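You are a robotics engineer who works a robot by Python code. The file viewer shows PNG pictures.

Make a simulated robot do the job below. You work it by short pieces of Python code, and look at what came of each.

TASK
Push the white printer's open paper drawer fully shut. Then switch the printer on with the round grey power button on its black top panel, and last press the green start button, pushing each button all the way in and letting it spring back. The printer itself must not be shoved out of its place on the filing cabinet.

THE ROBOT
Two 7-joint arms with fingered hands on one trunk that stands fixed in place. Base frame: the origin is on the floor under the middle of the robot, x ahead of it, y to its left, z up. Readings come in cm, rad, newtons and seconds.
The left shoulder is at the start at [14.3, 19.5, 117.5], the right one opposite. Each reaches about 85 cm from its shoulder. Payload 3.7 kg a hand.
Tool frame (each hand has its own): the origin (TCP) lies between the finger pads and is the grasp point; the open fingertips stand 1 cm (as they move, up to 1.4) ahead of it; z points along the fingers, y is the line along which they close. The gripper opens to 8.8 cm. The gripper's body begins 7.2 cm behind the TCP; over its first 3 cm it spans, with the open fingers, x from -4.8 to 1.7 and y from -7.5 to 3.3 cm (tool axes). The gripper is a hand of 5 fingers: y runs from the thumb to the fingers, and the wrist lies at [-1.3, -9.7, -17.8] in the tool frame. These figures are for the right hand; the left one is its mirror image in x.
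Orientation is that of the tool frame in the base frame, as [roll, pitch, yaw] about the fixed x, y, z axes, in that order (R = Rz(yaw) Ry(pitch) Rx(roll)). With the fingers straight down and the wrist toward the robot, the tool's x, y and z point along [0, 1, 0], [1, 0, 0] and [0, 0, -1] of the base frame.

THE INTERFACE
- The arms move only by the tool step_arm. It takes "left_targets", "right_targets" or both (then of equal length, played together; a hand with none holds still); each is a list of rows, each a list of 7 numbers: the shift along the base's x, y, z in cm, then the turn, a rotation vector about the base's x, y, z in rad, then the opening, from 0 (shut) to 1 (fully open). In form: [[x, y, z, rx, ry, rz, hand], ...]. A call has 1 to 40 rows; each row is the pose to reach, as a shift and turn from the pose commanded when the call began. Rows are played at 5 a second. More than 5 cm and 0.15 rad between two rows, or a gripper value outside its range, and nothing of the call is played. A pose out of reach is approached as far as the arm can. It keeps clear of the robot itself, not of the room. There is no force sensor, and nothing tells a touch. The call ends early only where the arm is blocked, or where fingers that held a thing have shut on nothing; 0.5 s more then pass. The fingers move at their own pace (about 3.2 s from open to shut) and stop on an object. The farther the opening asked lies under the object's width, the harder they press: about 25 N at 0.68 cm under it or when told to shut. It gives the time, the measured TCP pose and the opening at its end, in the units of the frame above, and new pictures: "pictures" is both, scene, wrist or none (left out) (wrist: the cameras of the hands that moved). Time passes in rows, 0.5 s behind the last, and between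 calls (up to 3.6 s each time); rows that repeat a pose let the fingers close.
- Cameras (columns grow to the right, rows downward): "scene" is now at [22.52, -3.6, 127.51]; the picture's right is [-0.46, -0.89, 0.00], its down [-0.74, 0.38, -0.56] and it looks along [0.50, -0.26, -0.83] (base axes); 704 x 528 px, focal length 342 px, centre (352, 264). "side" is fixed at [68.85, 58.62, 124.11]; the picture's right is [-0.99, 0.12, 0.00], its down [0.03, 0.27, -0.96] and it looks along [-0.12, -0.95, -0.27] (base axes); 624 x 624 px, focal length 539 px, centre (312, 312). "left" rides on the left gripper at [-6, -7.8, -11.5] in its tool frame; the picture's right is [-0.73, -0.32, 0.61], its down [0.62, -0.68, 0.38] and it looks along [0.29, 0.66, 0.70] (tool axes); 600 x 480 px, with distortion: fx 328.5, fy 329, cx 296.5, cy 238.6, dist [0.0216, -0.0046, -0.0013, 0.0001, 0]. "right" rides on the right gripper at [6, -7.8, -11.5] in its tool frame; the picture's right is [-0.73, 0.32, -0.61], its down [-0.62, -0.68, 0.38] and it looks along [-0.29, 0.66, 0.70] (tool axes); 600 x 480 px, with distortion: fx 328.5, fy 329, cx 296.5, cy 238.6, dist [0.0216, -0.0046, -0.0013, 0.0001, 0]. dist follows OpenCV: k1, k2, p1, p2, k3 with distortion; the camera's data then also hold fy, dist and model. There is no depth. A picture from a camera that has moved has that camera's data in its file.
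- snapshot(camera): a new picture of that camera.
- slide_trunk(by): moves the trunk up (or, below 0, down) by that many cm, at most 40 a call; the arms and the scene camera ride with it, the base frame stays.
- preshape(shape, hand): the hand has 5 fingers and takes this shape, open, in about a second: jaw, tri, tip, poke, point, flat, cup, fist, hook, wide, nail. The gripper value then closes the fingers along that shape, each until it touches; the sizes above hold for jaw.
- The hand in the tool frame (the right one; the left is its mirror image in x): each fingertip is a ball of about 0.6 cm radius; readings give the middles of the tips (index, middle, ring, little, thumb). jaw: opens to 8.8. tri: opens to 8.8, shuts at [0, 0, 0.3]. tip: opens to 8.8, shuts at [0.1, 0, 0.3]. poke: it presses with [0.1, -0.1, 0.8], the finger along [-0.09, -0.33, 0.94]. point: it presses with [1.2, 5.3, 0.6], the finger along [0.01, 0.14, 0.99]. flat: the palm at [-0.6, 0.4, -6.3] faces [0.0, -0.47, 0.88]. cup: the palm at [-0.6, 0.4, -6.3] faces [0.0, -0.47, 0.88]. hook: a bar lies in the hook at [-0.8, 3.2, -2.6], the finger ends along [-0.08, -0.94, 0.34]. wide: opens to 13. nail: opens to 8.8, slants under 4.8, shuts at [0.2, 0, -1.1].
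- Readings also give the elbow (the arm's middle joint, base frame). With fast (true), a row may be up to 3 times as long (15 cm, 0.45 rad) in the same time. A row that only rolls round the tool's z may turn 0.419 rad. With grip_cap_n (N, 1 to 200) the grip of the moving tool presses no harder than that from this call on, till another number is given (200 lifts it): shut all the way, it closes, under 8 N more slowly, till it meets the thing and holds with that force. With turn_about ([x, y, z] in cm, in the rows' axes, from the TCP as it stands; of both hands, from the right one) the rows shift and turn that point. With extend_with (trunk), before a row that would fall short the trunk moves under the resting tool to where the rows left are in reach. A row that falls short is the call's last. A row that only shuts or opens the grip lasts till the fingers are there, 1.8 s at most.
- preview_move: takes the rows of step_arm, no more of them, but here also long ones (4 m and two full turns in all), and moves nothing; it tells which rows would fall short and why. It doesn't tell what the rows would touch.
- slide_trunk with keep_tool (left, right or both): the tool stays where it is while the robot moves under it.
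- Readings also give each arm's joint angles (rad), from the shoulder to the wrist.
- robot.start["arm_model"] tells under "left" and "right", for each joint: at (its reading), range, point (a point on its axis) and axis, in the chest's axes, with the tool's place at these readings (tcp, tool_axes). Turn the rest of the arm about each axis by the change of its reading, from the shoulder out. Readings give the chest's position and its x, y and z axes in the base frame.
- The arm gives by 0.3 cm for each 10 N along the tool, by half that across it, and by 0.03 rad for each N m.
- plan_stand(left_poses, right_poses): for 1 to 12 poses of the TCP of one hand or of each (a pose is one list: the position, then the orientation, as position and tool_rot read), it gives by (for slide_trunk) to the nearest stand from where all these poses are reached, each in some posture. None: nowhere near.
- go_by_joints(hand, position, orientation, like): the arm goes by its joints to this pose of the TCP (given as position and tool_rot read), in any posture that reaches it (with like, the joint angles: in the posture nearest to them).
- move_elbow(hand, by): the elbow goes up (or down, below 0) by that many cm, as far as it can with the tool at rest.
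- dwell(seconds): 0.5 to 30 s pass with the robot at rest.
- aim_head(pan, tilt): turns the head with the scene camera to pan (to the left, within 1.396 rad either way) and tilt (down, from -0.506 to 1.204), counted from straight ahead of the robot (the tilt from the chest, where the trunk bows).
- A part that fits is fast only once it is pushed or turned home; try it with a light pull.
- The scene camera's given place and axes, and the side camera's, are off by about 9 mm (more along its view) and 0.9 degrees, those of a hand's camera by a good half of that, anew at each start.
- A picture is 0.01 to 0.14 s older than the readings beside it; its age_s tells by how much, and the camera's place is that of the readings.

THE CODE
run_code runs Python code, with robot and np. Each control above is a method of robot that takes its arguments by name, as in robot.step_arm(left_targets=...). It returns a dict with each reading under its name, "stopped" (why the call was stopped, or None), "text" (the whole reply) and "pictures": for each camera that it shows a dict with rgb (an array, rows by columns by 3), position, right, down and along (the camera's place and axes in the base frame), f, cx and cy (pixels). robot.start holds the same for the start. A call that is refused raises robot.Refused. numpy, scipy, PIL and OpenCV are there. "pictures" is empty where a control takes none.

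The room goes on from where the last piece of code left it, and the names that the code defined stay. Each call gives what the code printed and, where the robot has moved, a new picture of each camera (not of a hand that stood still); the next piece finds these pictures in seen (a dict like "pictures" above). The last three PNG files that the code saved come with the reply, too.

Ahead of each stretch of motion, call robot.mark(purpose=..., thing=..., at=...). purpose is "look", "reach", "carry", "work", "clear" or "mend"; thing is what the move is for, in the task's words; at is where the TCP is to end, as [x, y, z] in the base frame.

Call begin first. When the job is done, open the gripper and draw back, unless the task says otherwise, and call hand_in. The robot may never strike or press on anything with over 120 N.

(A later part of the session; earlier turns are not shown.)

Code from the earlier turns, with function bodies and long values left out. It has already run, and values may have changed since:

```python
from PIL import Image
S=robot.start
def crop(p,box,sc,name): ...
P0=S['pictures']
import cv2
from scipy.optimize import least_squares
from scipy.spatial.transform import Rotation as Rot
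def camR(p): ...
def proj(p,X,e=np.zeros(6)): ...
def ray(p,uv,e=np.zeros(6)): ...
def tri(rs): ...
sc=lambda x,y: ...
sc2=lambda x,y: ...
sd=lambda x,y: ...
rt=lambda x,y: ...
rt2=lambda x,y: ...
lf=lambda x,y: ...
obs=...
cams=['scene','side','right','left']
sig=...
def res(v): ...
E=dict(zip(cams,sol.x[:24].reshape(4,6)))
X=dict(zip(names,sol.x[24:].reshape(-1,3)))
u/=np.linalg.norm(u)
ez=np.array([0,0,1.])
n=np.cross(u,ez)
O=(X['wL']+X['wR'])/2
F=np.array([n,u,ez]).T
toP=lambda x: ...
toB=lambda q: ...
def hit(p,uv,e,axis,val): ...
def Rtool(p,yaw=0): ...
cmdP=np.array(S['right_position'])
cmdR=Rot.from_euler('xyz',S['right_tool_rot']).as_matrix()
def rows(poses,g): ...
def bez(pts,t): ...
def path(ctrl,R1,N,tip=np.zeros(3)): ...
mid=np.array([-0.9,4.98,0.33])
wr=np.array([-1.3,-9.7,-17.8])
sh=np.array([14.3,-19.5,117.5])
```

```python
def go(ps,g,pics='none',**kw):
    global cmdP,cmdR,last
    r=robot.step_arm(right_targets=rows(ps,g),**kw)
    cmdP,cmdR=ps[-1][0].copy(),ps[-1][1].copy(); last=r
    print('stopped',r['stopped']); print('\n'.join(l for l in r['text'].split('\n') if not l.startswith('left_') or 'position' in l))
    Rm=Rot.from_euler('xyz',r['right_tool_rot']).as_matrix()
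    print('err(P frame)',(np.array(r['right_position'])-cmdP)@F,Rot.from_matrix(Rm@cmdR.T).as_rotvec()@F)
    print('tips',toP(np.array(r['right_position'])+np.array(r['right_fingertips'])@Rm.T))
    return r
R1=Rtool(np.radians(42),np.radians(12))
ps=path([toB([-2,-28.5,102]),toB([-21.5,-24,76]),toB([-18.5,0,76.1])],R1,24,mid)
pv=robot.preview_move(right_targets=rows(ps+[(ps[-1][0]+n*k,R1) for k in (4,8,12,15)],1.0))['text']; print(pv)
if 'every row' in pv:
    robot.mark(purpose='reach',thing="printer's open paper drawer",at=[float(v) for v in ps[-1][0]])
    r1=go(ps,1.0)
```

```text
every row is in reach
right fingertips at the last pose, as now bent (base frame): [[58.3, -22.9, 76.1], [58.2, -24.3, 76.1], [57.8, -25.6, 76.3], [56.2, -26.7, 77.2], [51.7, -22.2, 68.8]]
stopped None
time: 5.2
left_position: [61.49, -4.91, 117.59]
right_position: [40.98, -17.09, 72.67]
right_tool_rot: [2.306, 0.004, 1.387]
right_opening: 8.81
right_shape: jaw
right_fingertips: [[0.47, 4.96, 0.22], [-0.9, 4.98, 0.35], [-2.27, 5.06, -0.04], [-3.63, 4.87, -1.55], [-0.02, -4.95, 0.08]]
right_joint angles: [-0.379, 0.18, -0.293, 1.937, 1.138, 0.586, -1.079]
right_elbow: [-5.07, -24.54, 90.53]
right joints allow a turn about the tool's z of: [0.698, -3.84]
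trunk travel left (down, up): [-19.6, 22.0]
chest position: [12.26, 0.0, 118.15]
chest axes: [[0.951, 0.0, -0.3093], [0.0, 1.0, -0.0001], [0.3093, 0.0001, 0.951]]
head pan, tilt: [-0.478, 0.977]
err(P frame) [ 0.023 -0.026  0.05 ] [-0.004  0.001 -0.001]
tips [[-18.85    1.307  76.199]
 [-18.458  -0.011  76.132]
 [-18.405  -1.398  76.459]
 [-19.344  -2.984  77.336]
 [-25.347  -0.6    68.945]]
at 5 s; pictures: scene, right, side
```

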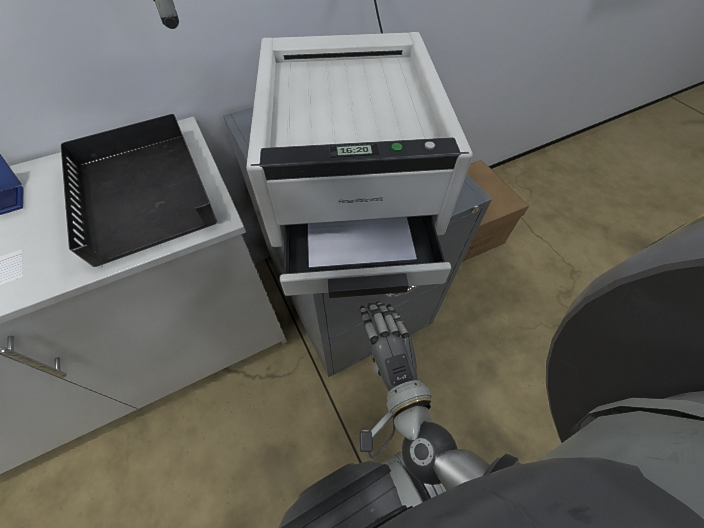

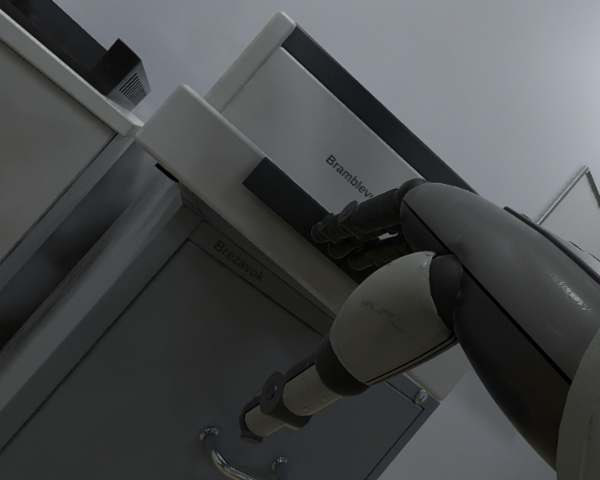

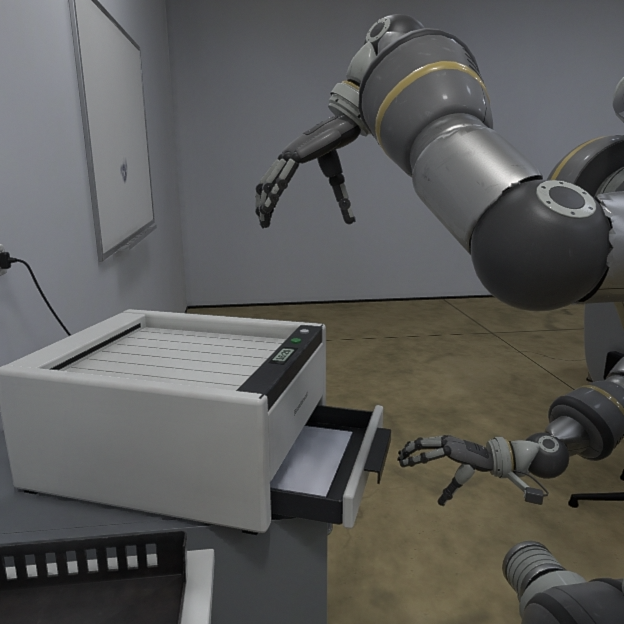

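```python
from PIL import ImageDraw
P1=dict(seen)
def tipsB(r,h='right'):
    Rm=Rot.from_euler('xyz',r[h+'_tool_rot']).as_matrix(); return np.array(r[h+'_position'])+np.array(r[h+'_fingertips'])@Rm.T
def over(p,e,box,s,pts,name,gam=1.0):
    a=(255*(p['rgb']/255.)**gam).astype(np.uint8)
    im=Image.fromarray(a).crop(box); im=im.resize((im.width*s,im.height*s),Image.BICUBIC); d=ImageDraw.Draw(im)
    if len(pts):
      for q in proj(p,np.array(pts),e):
        x,y=(q-box[:2])*s; d.ellipse([x-3,y-3,x+3,y+3],outline='red')
    im.save(name)
pts=list(tipsB(r1))+[X[k] for k in ('hTL','hBL','hTR','hRL','wL','wR')]
over(P1['scene'],E['scene'],(315,260,435,360),9,pts,'a.png',.7)
over(P1['side'],E['side'],(340,400,480,520),8,pts,'b.png',.7)
over(P1['right'],E['right'],(120,0,450,460),3,pts,'c.png',.6)
```

```text
at 5 s; pictures: a.png, b.png, c.png
```

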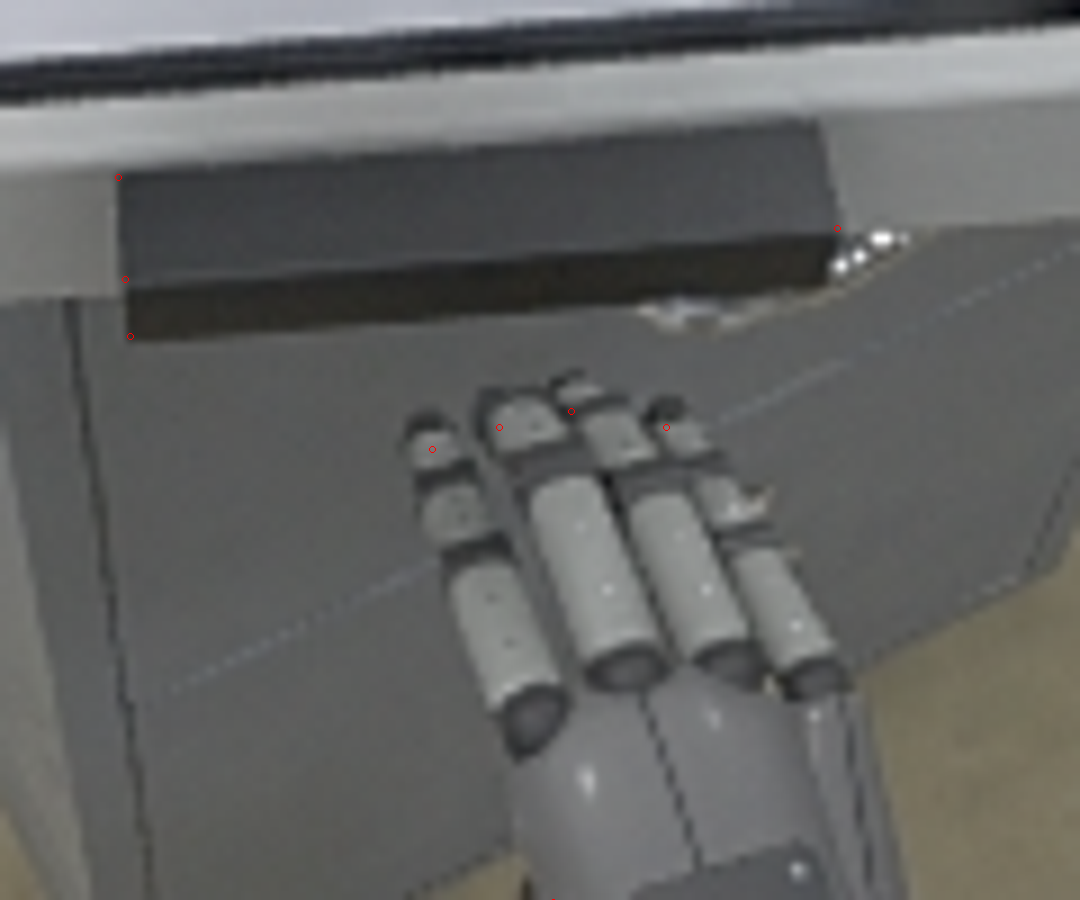

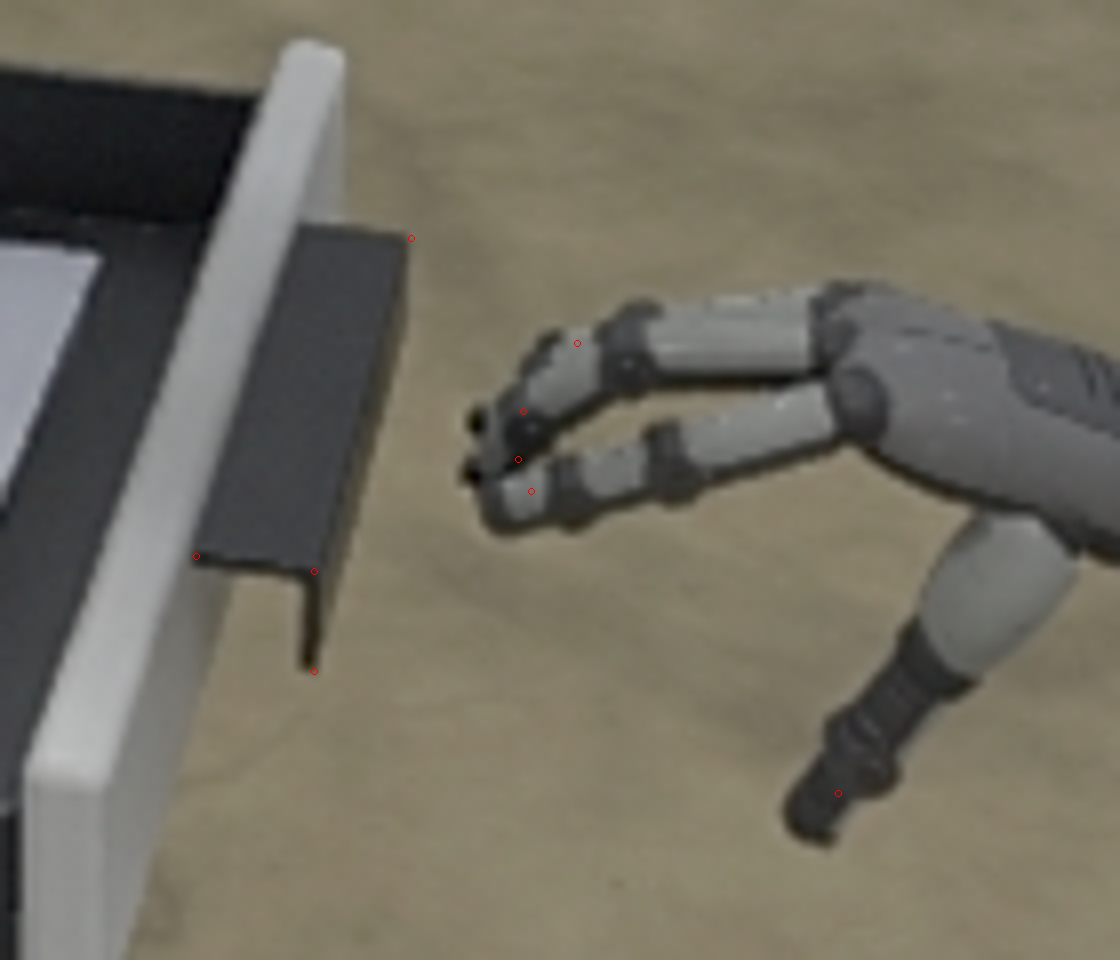

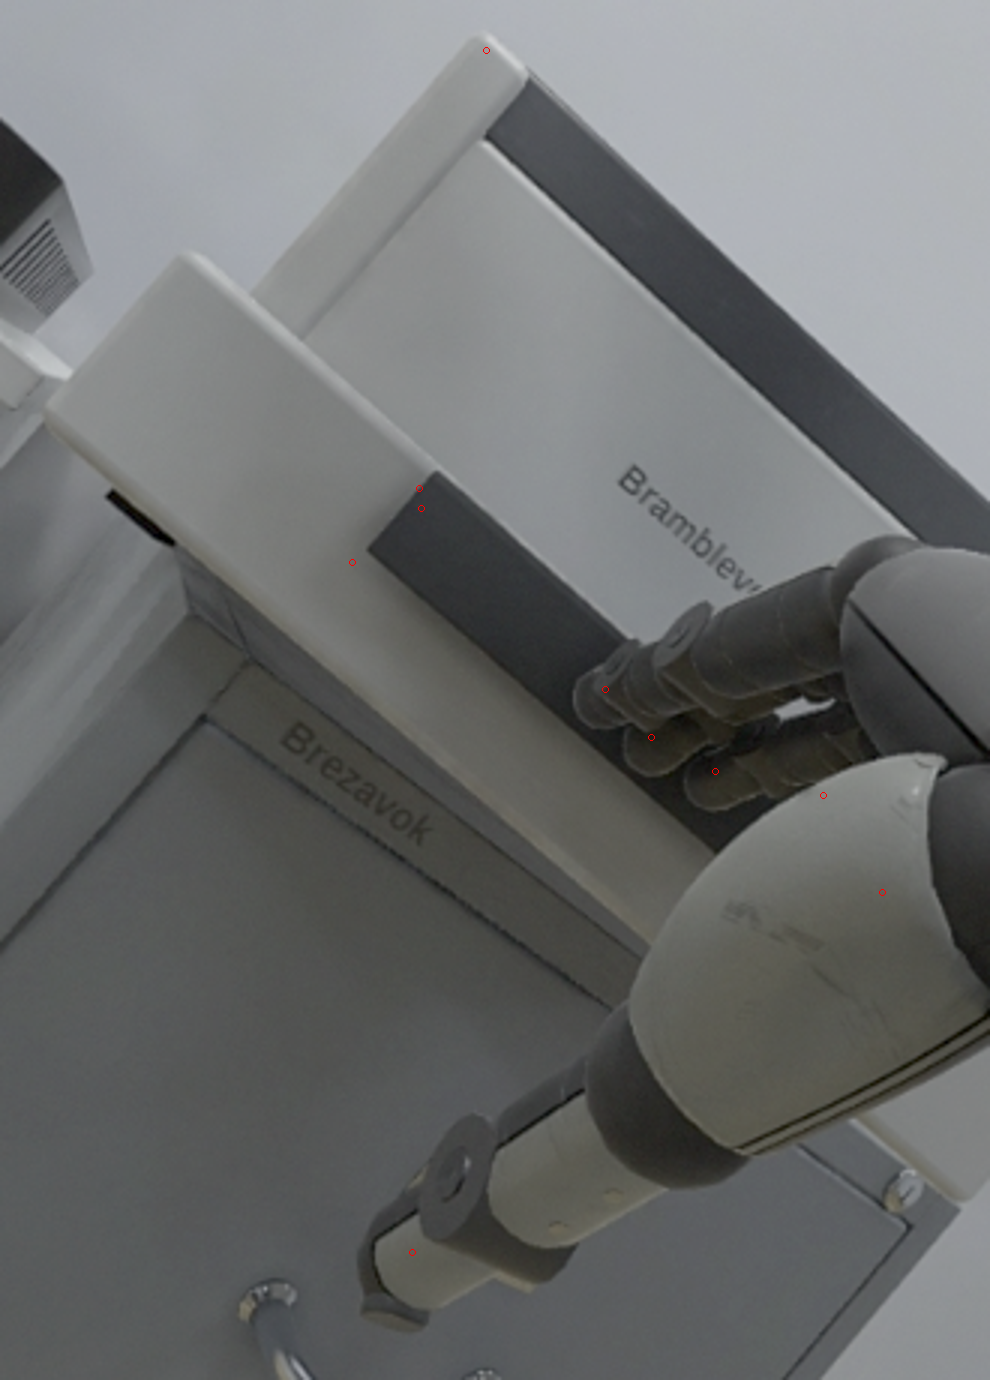

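```python
PP={0:P0,1:P1}
OB={k:[(0,c,uv) for c,uv in v] for k,v in obs.items()}
r1c=lambda x,y:(1,'right',(120+x/3,y/3)); s1c=lambda x,y:(1,'scene',(315+x/9,260+y/9)); d1c=lambda x,y:(1,'side',(340+x/8,400+y/8))
OB['hTL']=[s1c(126,287),d1c(320,571),r1c(438,470)]
OB['hBL']=[s1c(130,343),d1c(316,672),r1c(367,550)]
OB['hTR']+=[s1c(840,233)]
OB['lock']+=[r1c(903,1191)]
T=tipsB(r1)
KN=[(T[0],r1c(603,698),1.5),(T[1],r1c(653,746),1.5),(T[2],r1c(713,780),1.5),(T[4],r1c(405,1278),4),(T[0],d1c(507,506),1),(T[1],d1c(489,468),1),(T[4],d1c(811,812),1),(T[0],s1c(430,441),1),(T[2],s1c(575,400),1),(T[3],s1c(668,424),1)]
def bundle():
    nm=list(OB)
    Xi=np.array([tri([ray(PP[k][c],uv,E[c]) for k,c,uv in OB[m]]) for m in nm])
    def res(v):
        Ee=v[:24].reshape(4,6); Xx=v[24:].reshape(-1,3); r=[]
        for i,m in enumerate(nm):
            for k,c,uv in OB[m]: r+=list((proj(PP[k][c],Xx[i],Ee[cams.index(c)])[0]-uv)/(0.8 if c in('right','left') else 0.5))
        for x,(k,c,uv),s in KN: r+=list((proj(PP[k][c],x,Ee[cams.index(c)])[0]-uv)/s)
        for j,c in enumerate(cams): r+=list(Ee[j]/sig[c])
        g=lambda m:Xx[nm.index(m)]
        r+=[(g(a)[2]-g(b)[2])/.05 for a,b in [('pRL','pRR'),('wL','wR'),('papL','papR'),('slotL','slotR'),('hTL','hTR')]]
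        return np.array(r)
    s=least_squares(res,np.r_[np.concatenate([E[c] for c in cams]),Xi.ravel()],loss='soft_l1',f_scale=2)
    E2=dict(zip(cams,s.x[:24].reshape(4,6))); X2=dict(zip(nm,s.x[24:].reshape(-1,3)))
    print(E2)
    for m in nm: print(m,toP(X2[m]),[np.round(proj(PP[k][c],X2[m],E2[c])[0]-uv,1).tolist() for k,c,uv in OB[m]])
    print([np.round(proj(PP[k][c],x,E2[c])[0]-uv,1).tolist() for x,(k,c,uv),s in KN])
    return E2,X2
E,X=bundle()
```

```text
{'scene': array([-0.139, -0.618, -1.62 , -0.002,  0.002,  0.   ]), 'side': array([-0.257, -0.131, -0.163,  0.001, -0.   , -0.   ]), 'right': array([-0.017, -0.257, -0.718,  0.007, -0.012, -0.003]), 'left': array([ 0.265,  0.189, -0.324, -0.002,  0.003,  0.001])}
green [ 1.658 -5.931 93.412] [[-0.1, 0.0], [0.1, -0.0], [0.1, 0.1]]
grey [  1.674 -11.438  93.448] [[0.0, -0.2], [0.3, 0.4], [0.3, -0.3]]
pRL [ 3.635 16.332 93.009] [[0.1, -0.2], [-0.2, 0.2], [-0.3, 0.4], [0.1, 0.4]]
pRR [  3.738 -16.142  92.99 ] [[-0.4, -0.1], [0.4, -0.3], [0.4, 0.2]]
wL [-0.409 17.756 93.001] [[-0.1, 0.1], [0.2, -0.1], [0.3, -0.1], [-0.2, -0.1]]
wR [ -0.415 -17.558  93.011] [[0.0, 0.1], [-0.3, -0.0], [-0.3, 0.3]]
papL [-8.082 10.567 74.345] [[0.2, -0.2], [-0.2, -0.3], [-0.1, 0.1]]
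papR [ -7.972 -10.402  74.353] [[0.2, 0.2], [-0.2, 0.1], [-0.0, -0.2]]
hTL [-15.798   6.969  77.75 ] [[-0.1, -0.1], [0.2, -0.3], [-0.4, 0.3]]
hTR [-15.745  -6.857  77.74 ] [[0.2, 0.1], [0.0, -0.1], [-0.2, -0.1], [-0.1, -0.3]]
hBL [-15.783   6.99   75.469] [[0.0, -0.1], [0.1, 0.0], [0.0, -0.0]]
hRL [-13.322   6.976  77.635] [[-0.1, 0.6], [-0.4, -0.3]]
hRR [-13.28   -6.942  77.749] [[-0.0, 0.1], [-0.1, -0.1]]
slotL [37.91  13.659 91.586] [[0.1, 0.1], [0.2, -0.3]]
slotR [ 37.89  -13.314  91.587] [[0.1, 0.1], [0.2, -0.3]]
lcdRL [ 2.694  3.844 93.154] [[-0.0, -0.0], [-0.0, -0.0], [-0.1, 0.1]]
lcdRR [ 2.591 -1.716 93.237] [[0.0, 0.1], [-0.1, -0.1], [-0.1, 0.0]]
lcdFR [ 0.621 -1.695 93.19 ] [[0.1, -0.1], [0.1, 0.2], [0.1, -0.3]]
lcdFL [ 0.644  3.886 93.123] [[0.1, -0.2], [-0.3, -0.0], [-0.8, 0.3]]
lock [  7.484 -27.945  70.088] [[-0.1, -0.0], [0.0, -0.4], [0.2, 0.3]]
cabcorner [ 5.132 26.069  5.537] [[0.1, -0.0], [-0.2, 0.1]]
frontBL [-0.89  15.821 78.789] [[-0.4, 0.0], [0.6, -0.4], [-0.1, 0.1]]
[[1.1, 0.4], [-0.4, -0.0], [0.6, -0.3], [3.3, -8.1], [0.1, 0.4], [0.8, 1.1], [0.3, 0.0], [0.4, 0.2], [-0.3, 0.5], [-0.2, -0.3]]
at 5 s; pictures: none, as the robot has not moved
```

```python
def line(q0,q1,N):
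    return [np.array(q0)+(np.array(q1)-np.array(q0))*(lambda t:t*t*(3-2*t))(i/N) for i in range(1,N+1)]
ns=[-18.1,-17.4,-16.6,-15.8,-14.8,-13.7,-12.5,-11.3,-10.1,-8.9,-7.8,-6.8,-6.0,-5.4,-5.0,-4.7]
zs=[76.35,76.55]+[76.55]*14
ps=[(toB([a,0.4 if i else 0.2,z])-R1@mid,R1) for i,(a,z) in enumerate(zip(ns,zs))]
robot.mark(purpose='work',thing="printer's open paper drawer",at=[float(v) for v in ps[-1][0]+0.8*n])
r2=go(ps,1.0)
```

```text
stopped None
time: 8.8
left_position: [61.53, -4.92, 117.56]
right_position: [53.91, -21.98, 73.04]
right_tool_rot: [2.307, 0.004, 1.386]
right_opening: 8.78
right_shape: jaw
right_fingertips: [[0.47, 4.96, 0.22], [-0.9, 4.98, 0.35], [-2.29, 5.05, -0.01], [-3.63, 4.87, -1.55], [-0.02, -4.95, 0.08]]
right_joint angles: [-0.052, 0.208, -0.183, 1.801, 1.532, 0.414, -1.356]
right_elbow: [5.24, -26.12, 85.9]
right joints allow a turn about the tool's z of: [0.873, -1.745]
trunk travel left (down, up): [-19.6, 22.0]
chest position: [12.31, -0.01, 118.12]
chest axes: [[0.9506, 0.0, -0.3103], [0.0, 1.0, 0.0], [0.3103, 0.0, 0.9506]]
head pan, tilt: [-0.478, 0.977]
err(P frame) [ 0.04   0.002 -0.03 ] [-0.005  0.002 -0.002]
tips [[ -5.028   1.733  76.566]
 [ -4.638   0.415  76.499]
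 [ -4.567  -0.99   76.798]
 [ -5.526  -2.558  77.704]
 [-11.534  -0.169  69.318]]
at 9 s; pictures: scene, right, side
```

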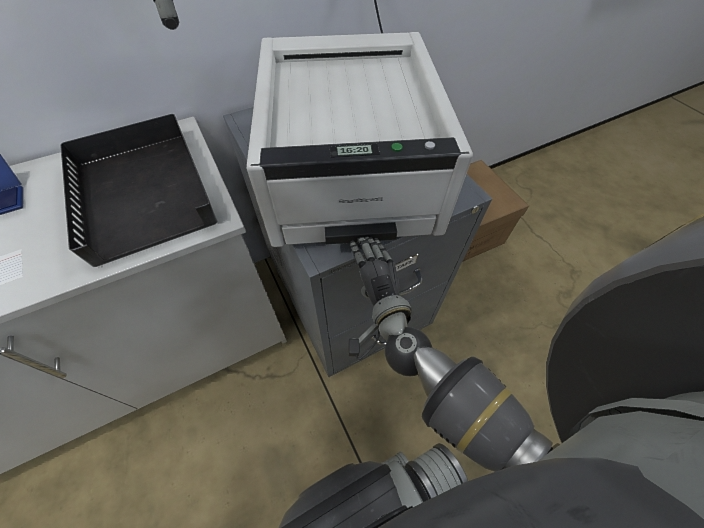

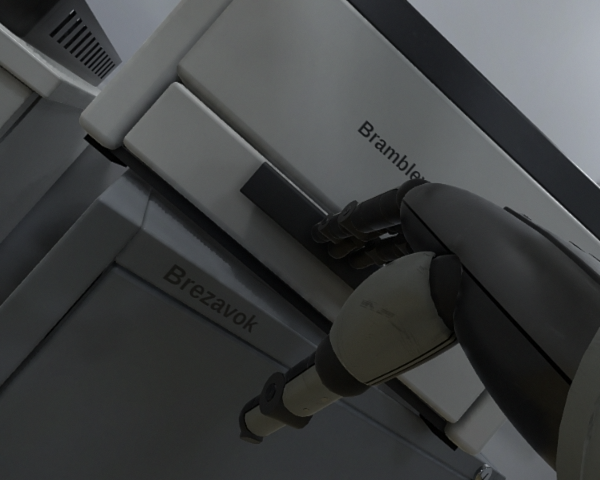

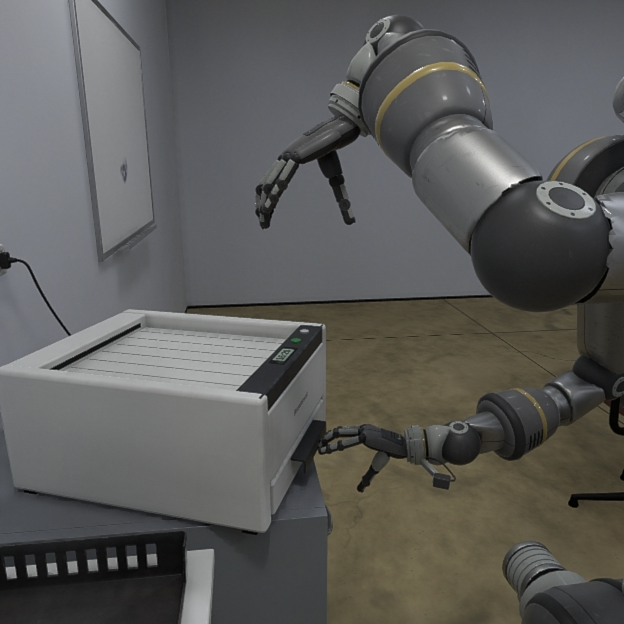

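```python
P2=dict(seen); PP[2]=P2
pts=list(tipsB(r2))+[X[k]+11.8*n for k in ('hTL','hBL','hTR','hRL')]+[X['frontBL']]
over(P2['scene'],E['scene'],(260,190,460,280),7,pts,'a.png',.7)
over(P2['side'],E['side'],(250,400,370,540),8,pts,'b.png',.7)
over(P2['right'],E['right'],(60,0,420,300),4,pts,'c.png',.6)
```

```text
at 9 s; pictures: a.png, b.png, c.png
```

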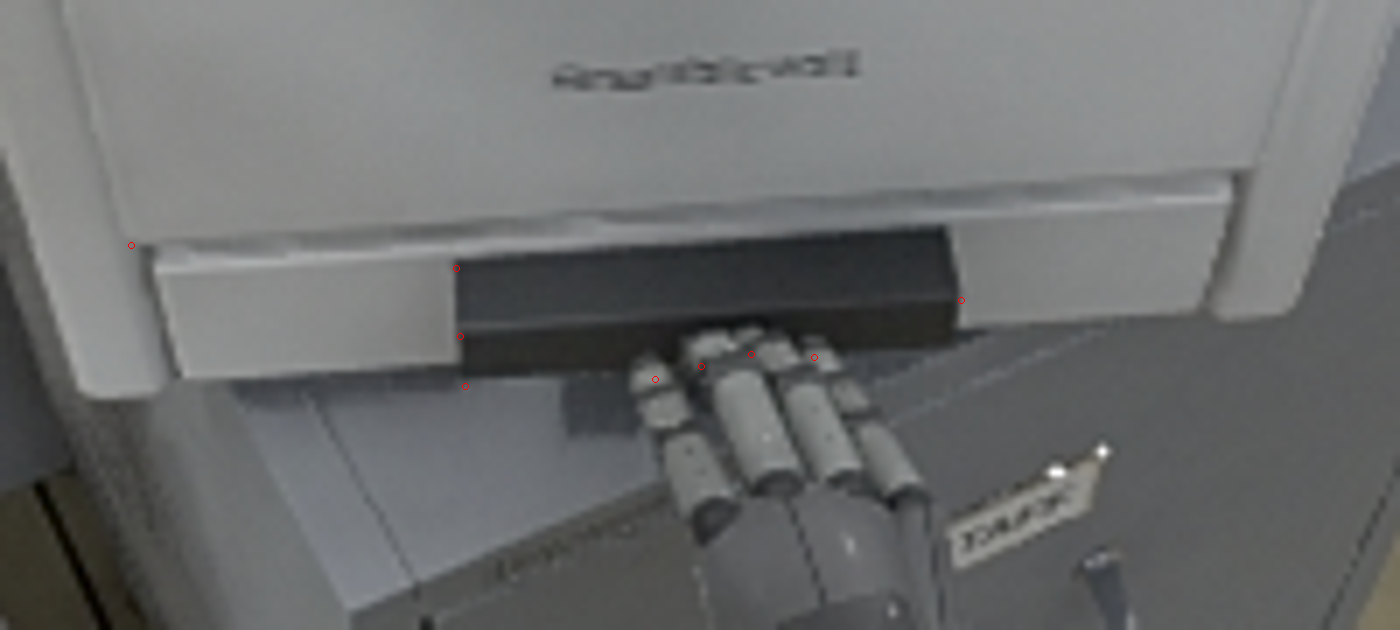

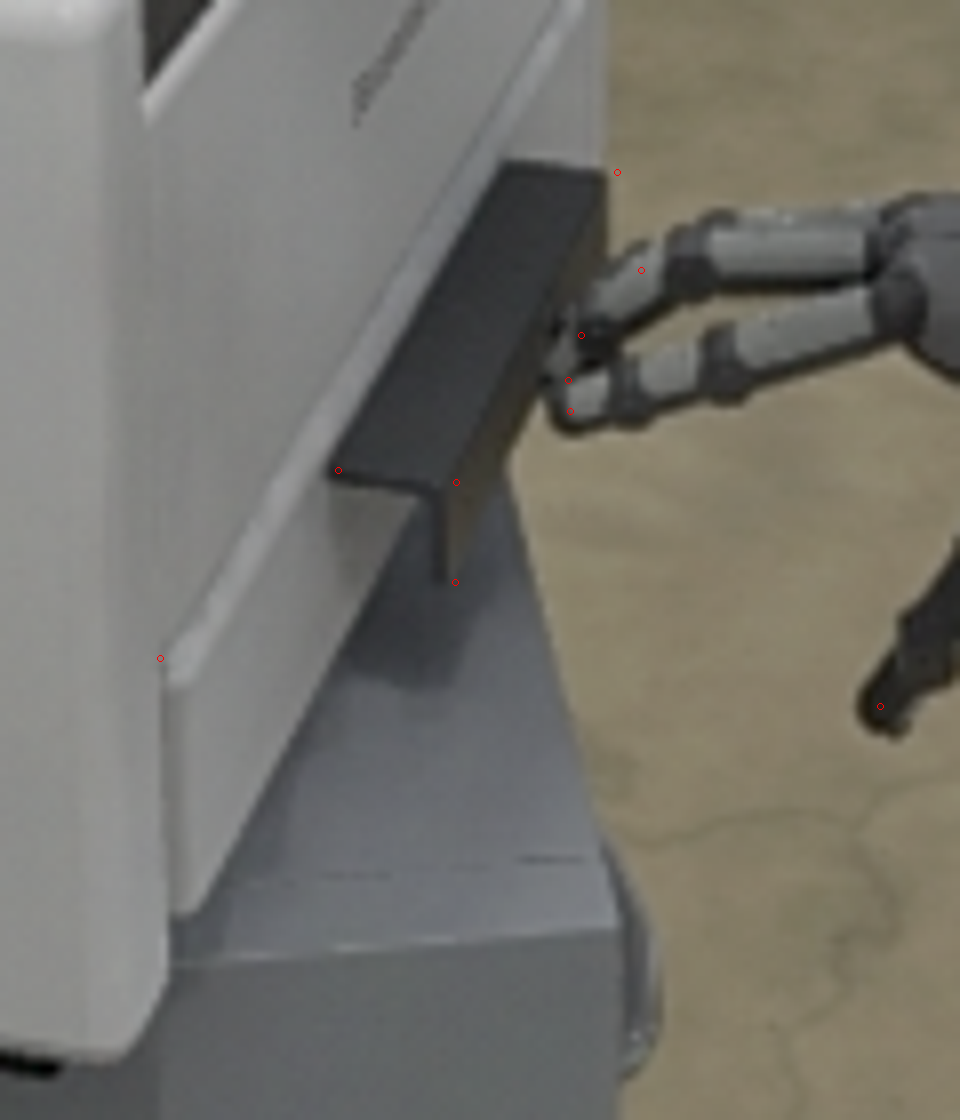

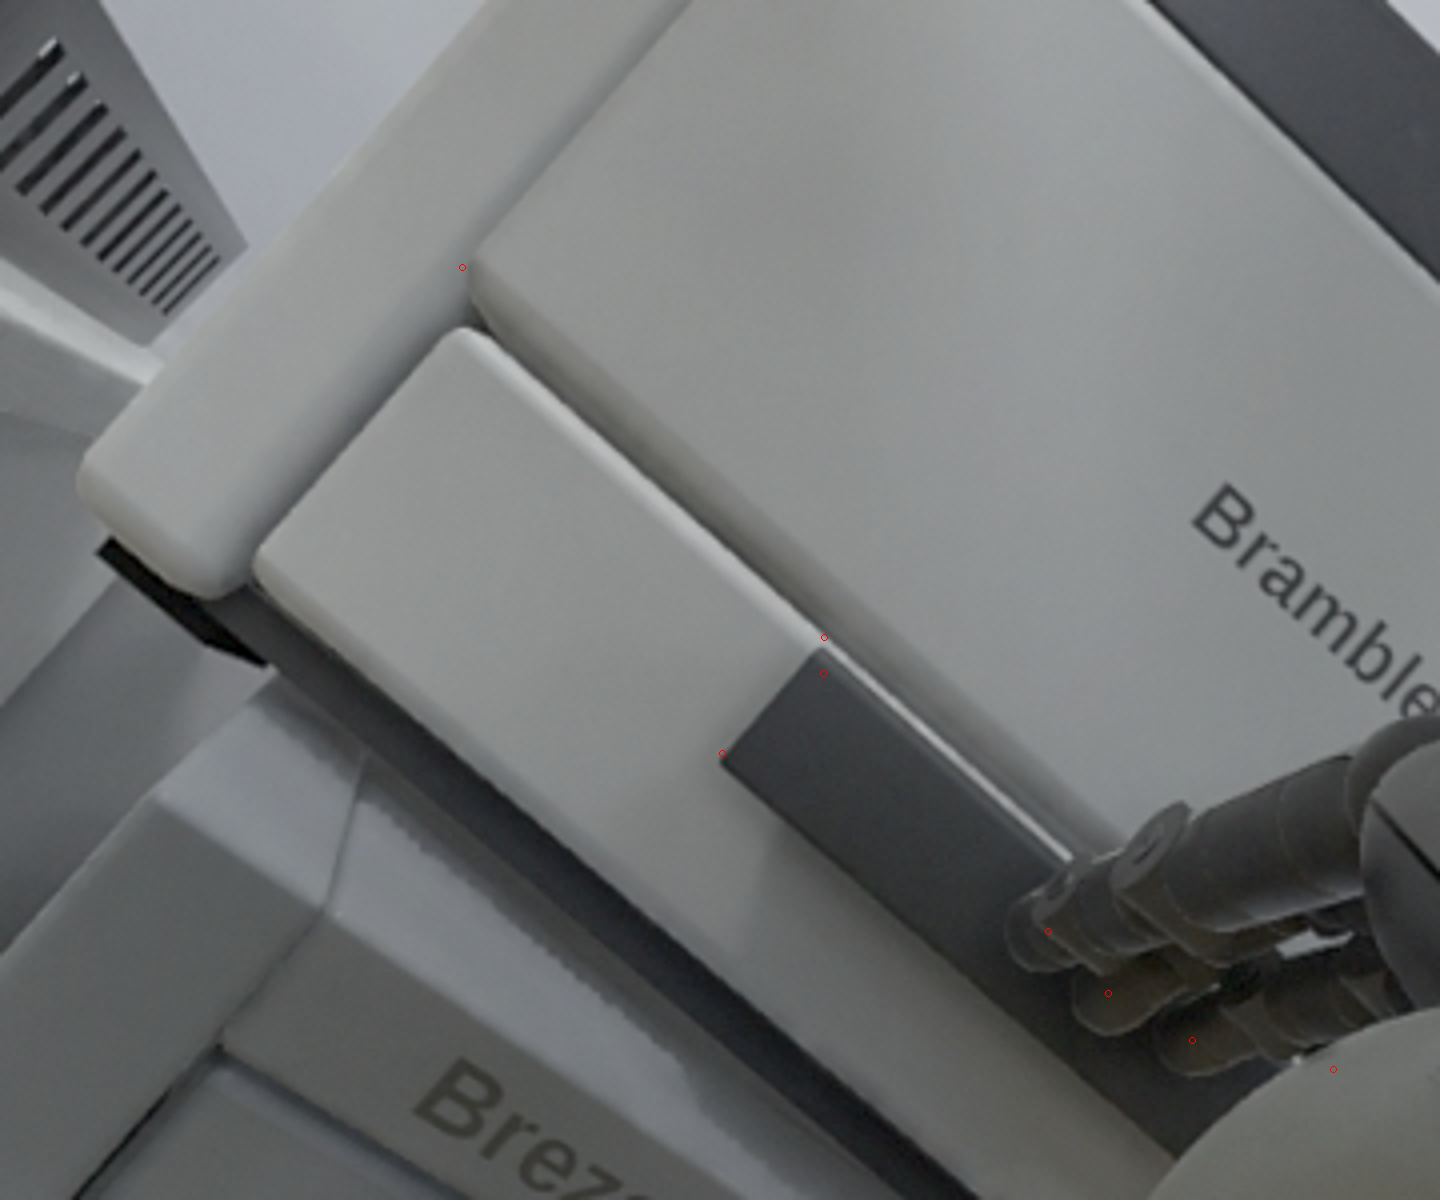

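```python
ps=[(toB([a,0.4,76.55])-R1@mid,R1) for a in (-4.4,-4.15,-3.95)]
robot.mark(purpose='work',thing="printer's open paper drawer",at=[float(v) for v in ps[-1][0]])
r3=go(ps,1.0)
P3={c:robot.snapshot(camera=c)['pictures'][c] for c in ('scene','side','right')}; PP[3]=P3
pts=list(tipsB(r3))+[X[k]+12.8*n for k in ('hTL','hBL','hTR','hRL')]+[X['frontBL']]
over(P3['scene'],E['scene'],(260,190,460,280),7,pts,'a.png',.7)
over(P3['side'],E['side'],(250,400,370,540),8,pts,'b.png',.7)
over(P3['right'],E['right'],(60,0,420,300),4,pts,'c.png',.6)
```

```text
stopped None
time: 9.9
left_position: [61.48, -4.86, 117.58]
right_position: [54.17, -22.01, 73.25]
right_tool_rot: [2.293, 0.006, 1.381]
right_opening: 8.74
right_shape: jaw
right_fingertips: [[0.47, 4.96, 0.22], [-0.87, 4.93, 0.32], [-2.17, 4.68, 0.14], [-3.63, 4.87, -1.55], [-0.02, -4.95, 0.08]]
right_joint angles: [-0.042, 0.211, -0.187, 1.789, 1.508, 0.424, -1.332]
right_elbow: [5.32, -25.6, 85.83]
right joints allow a turn about the tool's z of: [1.047, -1.745]
trunk travel left (down, up): [-19.6, 22.0]
chest position: [12.17, 0.05, 118.3]
chest axes: [[0.951, -0.0001, -0.3091], [0.0, 1.0, -0.0004], [0.3091, 0.0004, 0.951]]
head pan, tilt: [-0.478, 0.977]
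err(P frame) [-0.458  0.074  0.18 ] [-0.004 -0.012 -0.007]
tips [[ -4.821   1.785  76.823]
 [ -4.497   0.483  76.743]
 [ -4.529  -0.851  76.682]
 [ -5.356  -2.504  77.951]
 [-11.233  -0.078  69.483]]
at 10 s; pictures: scene, side, a.png, b.png, c.png
```

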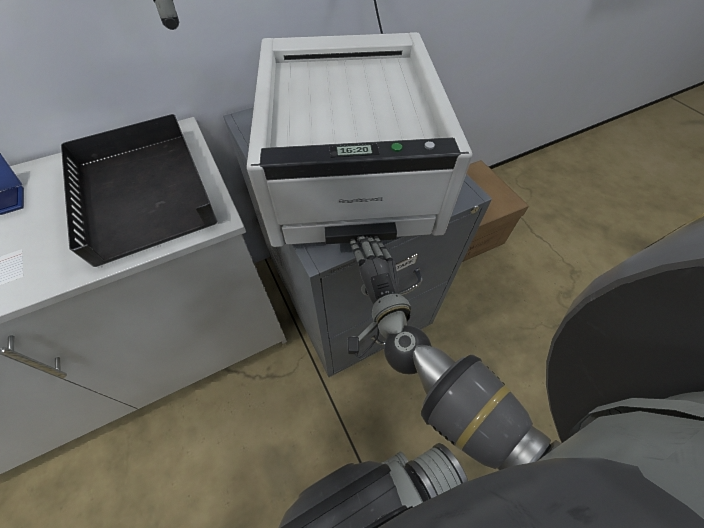

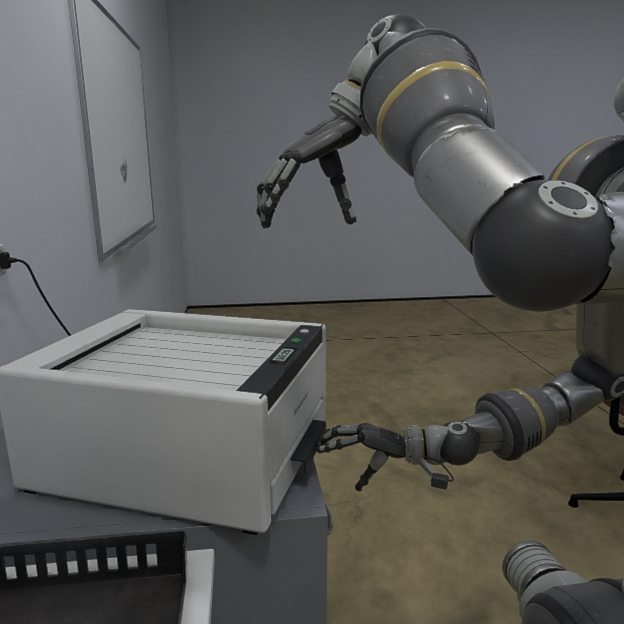

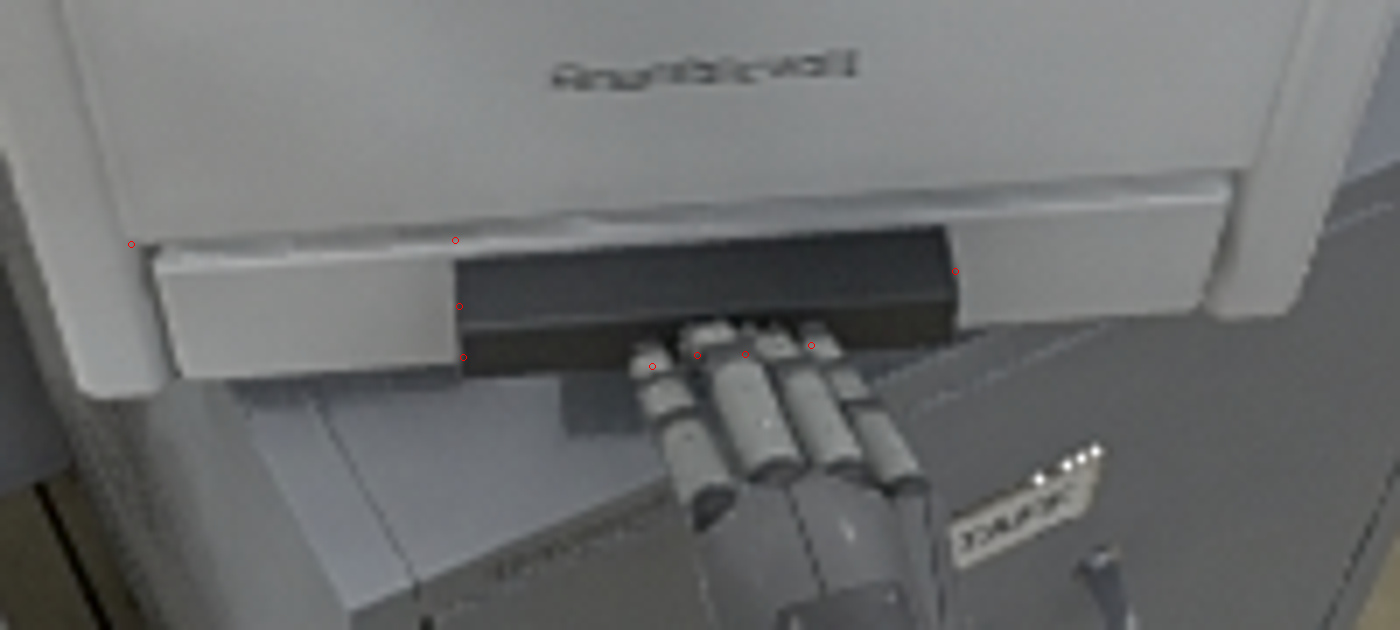

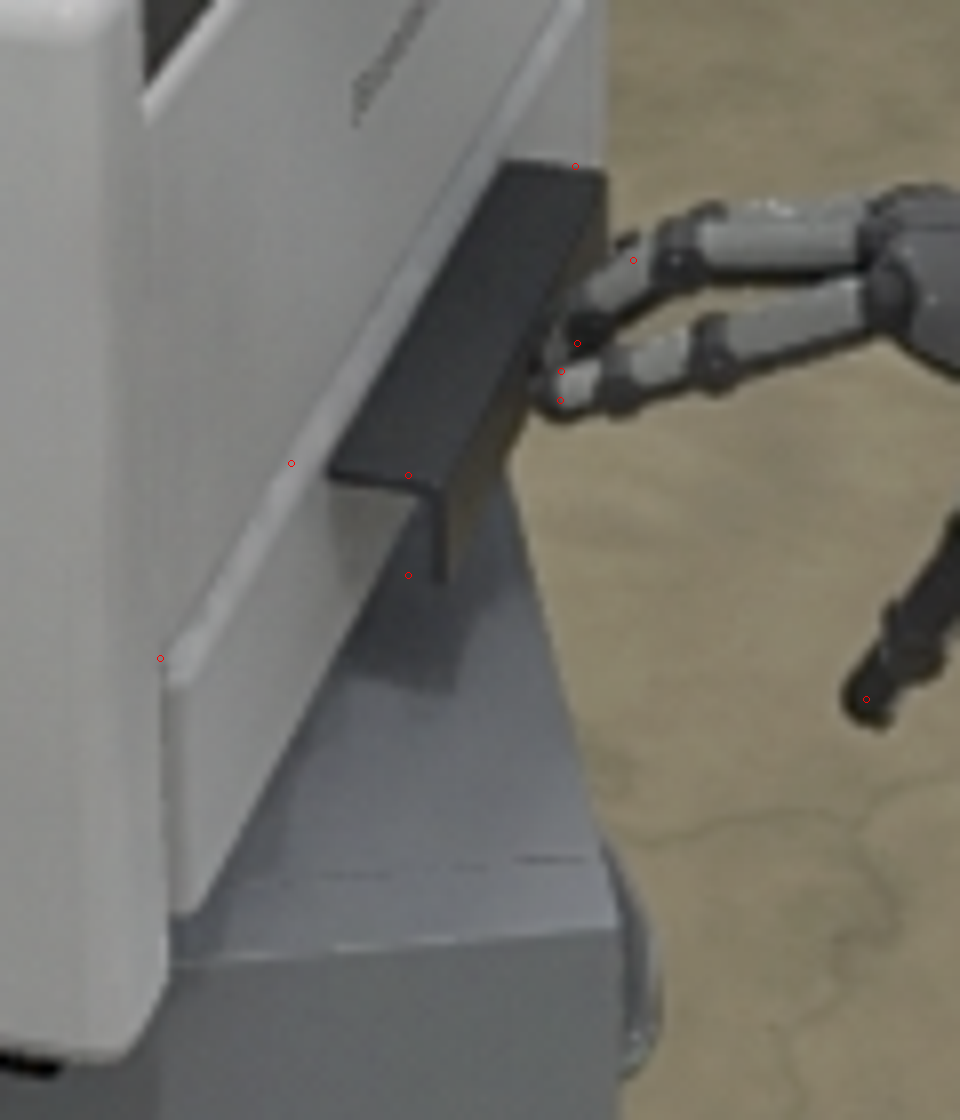

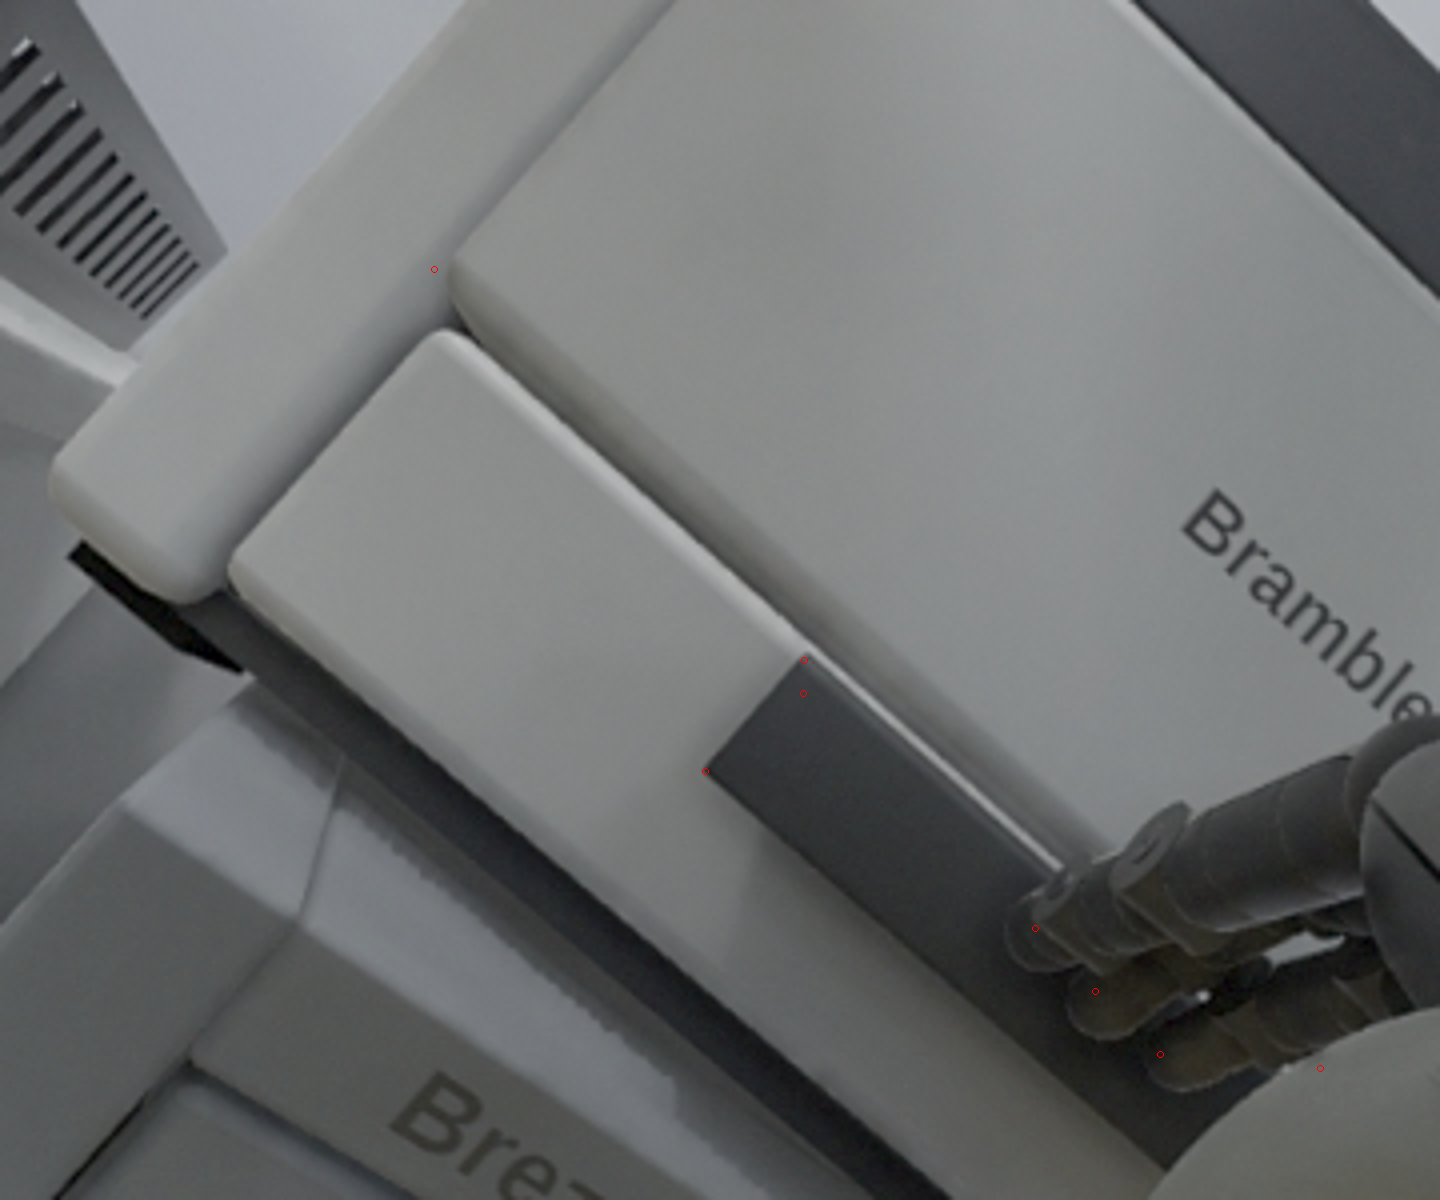

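```python
def shift(a,b,box):
    A=cv2.cvtColor(a['rgb'],cv2.COLOR_RGB2GRAY)[box[1]:box[3],box[0]:box[2]].astype(np.float32); B=cv2.cvtColor(b['rgb'],cv2.COLOR_RGB2GRAY)[box[1]:box[3],box[0]:box[2]].astype(np.float32)
    cc,W=cv2.findTransformECC(A,B,np.eye(2,3,dtype=np.float32),cv2.MOTION_TRANSLATION,(3,200,1e-7),None,3); return W[:,2],round(cc,3)
print('handle',shift(P2['side'],P3['side'],(286,445,311,478)),'printer',shift(P2['side'],P3['side'],(225,320,330,405)),shift(P0['side'],P3['side'],(225,320,330,400)))
def avg(c,N=6):
    L=[robot.snapshot(camera=c)['pictures'][c] for _ in range(N)]; p=dict(L[0]); p['rgb']=np.mean([l['rgb'] for l in L],0).astype(np.uint8); return p
P3['left']=robot.snapshot(camera='left')['pictures']['left']
over(P3['left'],E['left'],(440,270,600,370),9,[],'a.png',.7)
over(P2['right'],E['right'],(380,330,540,480),7,[],'b.png',.55)
# bottom edges as lines along u: intersect in the (n,z) plane
def nz(obsl):
    A=[];b=[]
    for p,e,uv in obsl:
        c,d=ray(p,uv,e); c=toP(c); d=d@F; m=np.array([d[2],-d[0]]); m/=np.linalg.norm(m); A.append(m); b.append(m@c[[0,2]])
    return np.linalg.lstsq(np.array(A),np.array(b),rcond=None)[0]
s2=lambda x,y:(P2['scene'],E['scene'],(260+x/7,190+y/7)); h2=lambda x,y:(P2['right'],E['right'],(60+x/4,y/4))
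print('post bottom',nz([s2(120,398),h2(145,560)]),'drawer bottom',nz([s2(220,378),h2(400,700)]),'upper face bottom',nz([s2(200,243),h2(600,385)]))
```

```text
handle (array([-0.   , -0.011], dtype=float32), 1.0) printer (array([0.001, 0.003], dtype=float32), 1.0) (array([-0.053,  0.005], dtype=float32), 0.999)
post bottom [-0.682 71.707] drawer bottom [-0.951 72.692] upper face bottom [-0.999 78.837]
at 10 s; pictures: a.png, b.png
```

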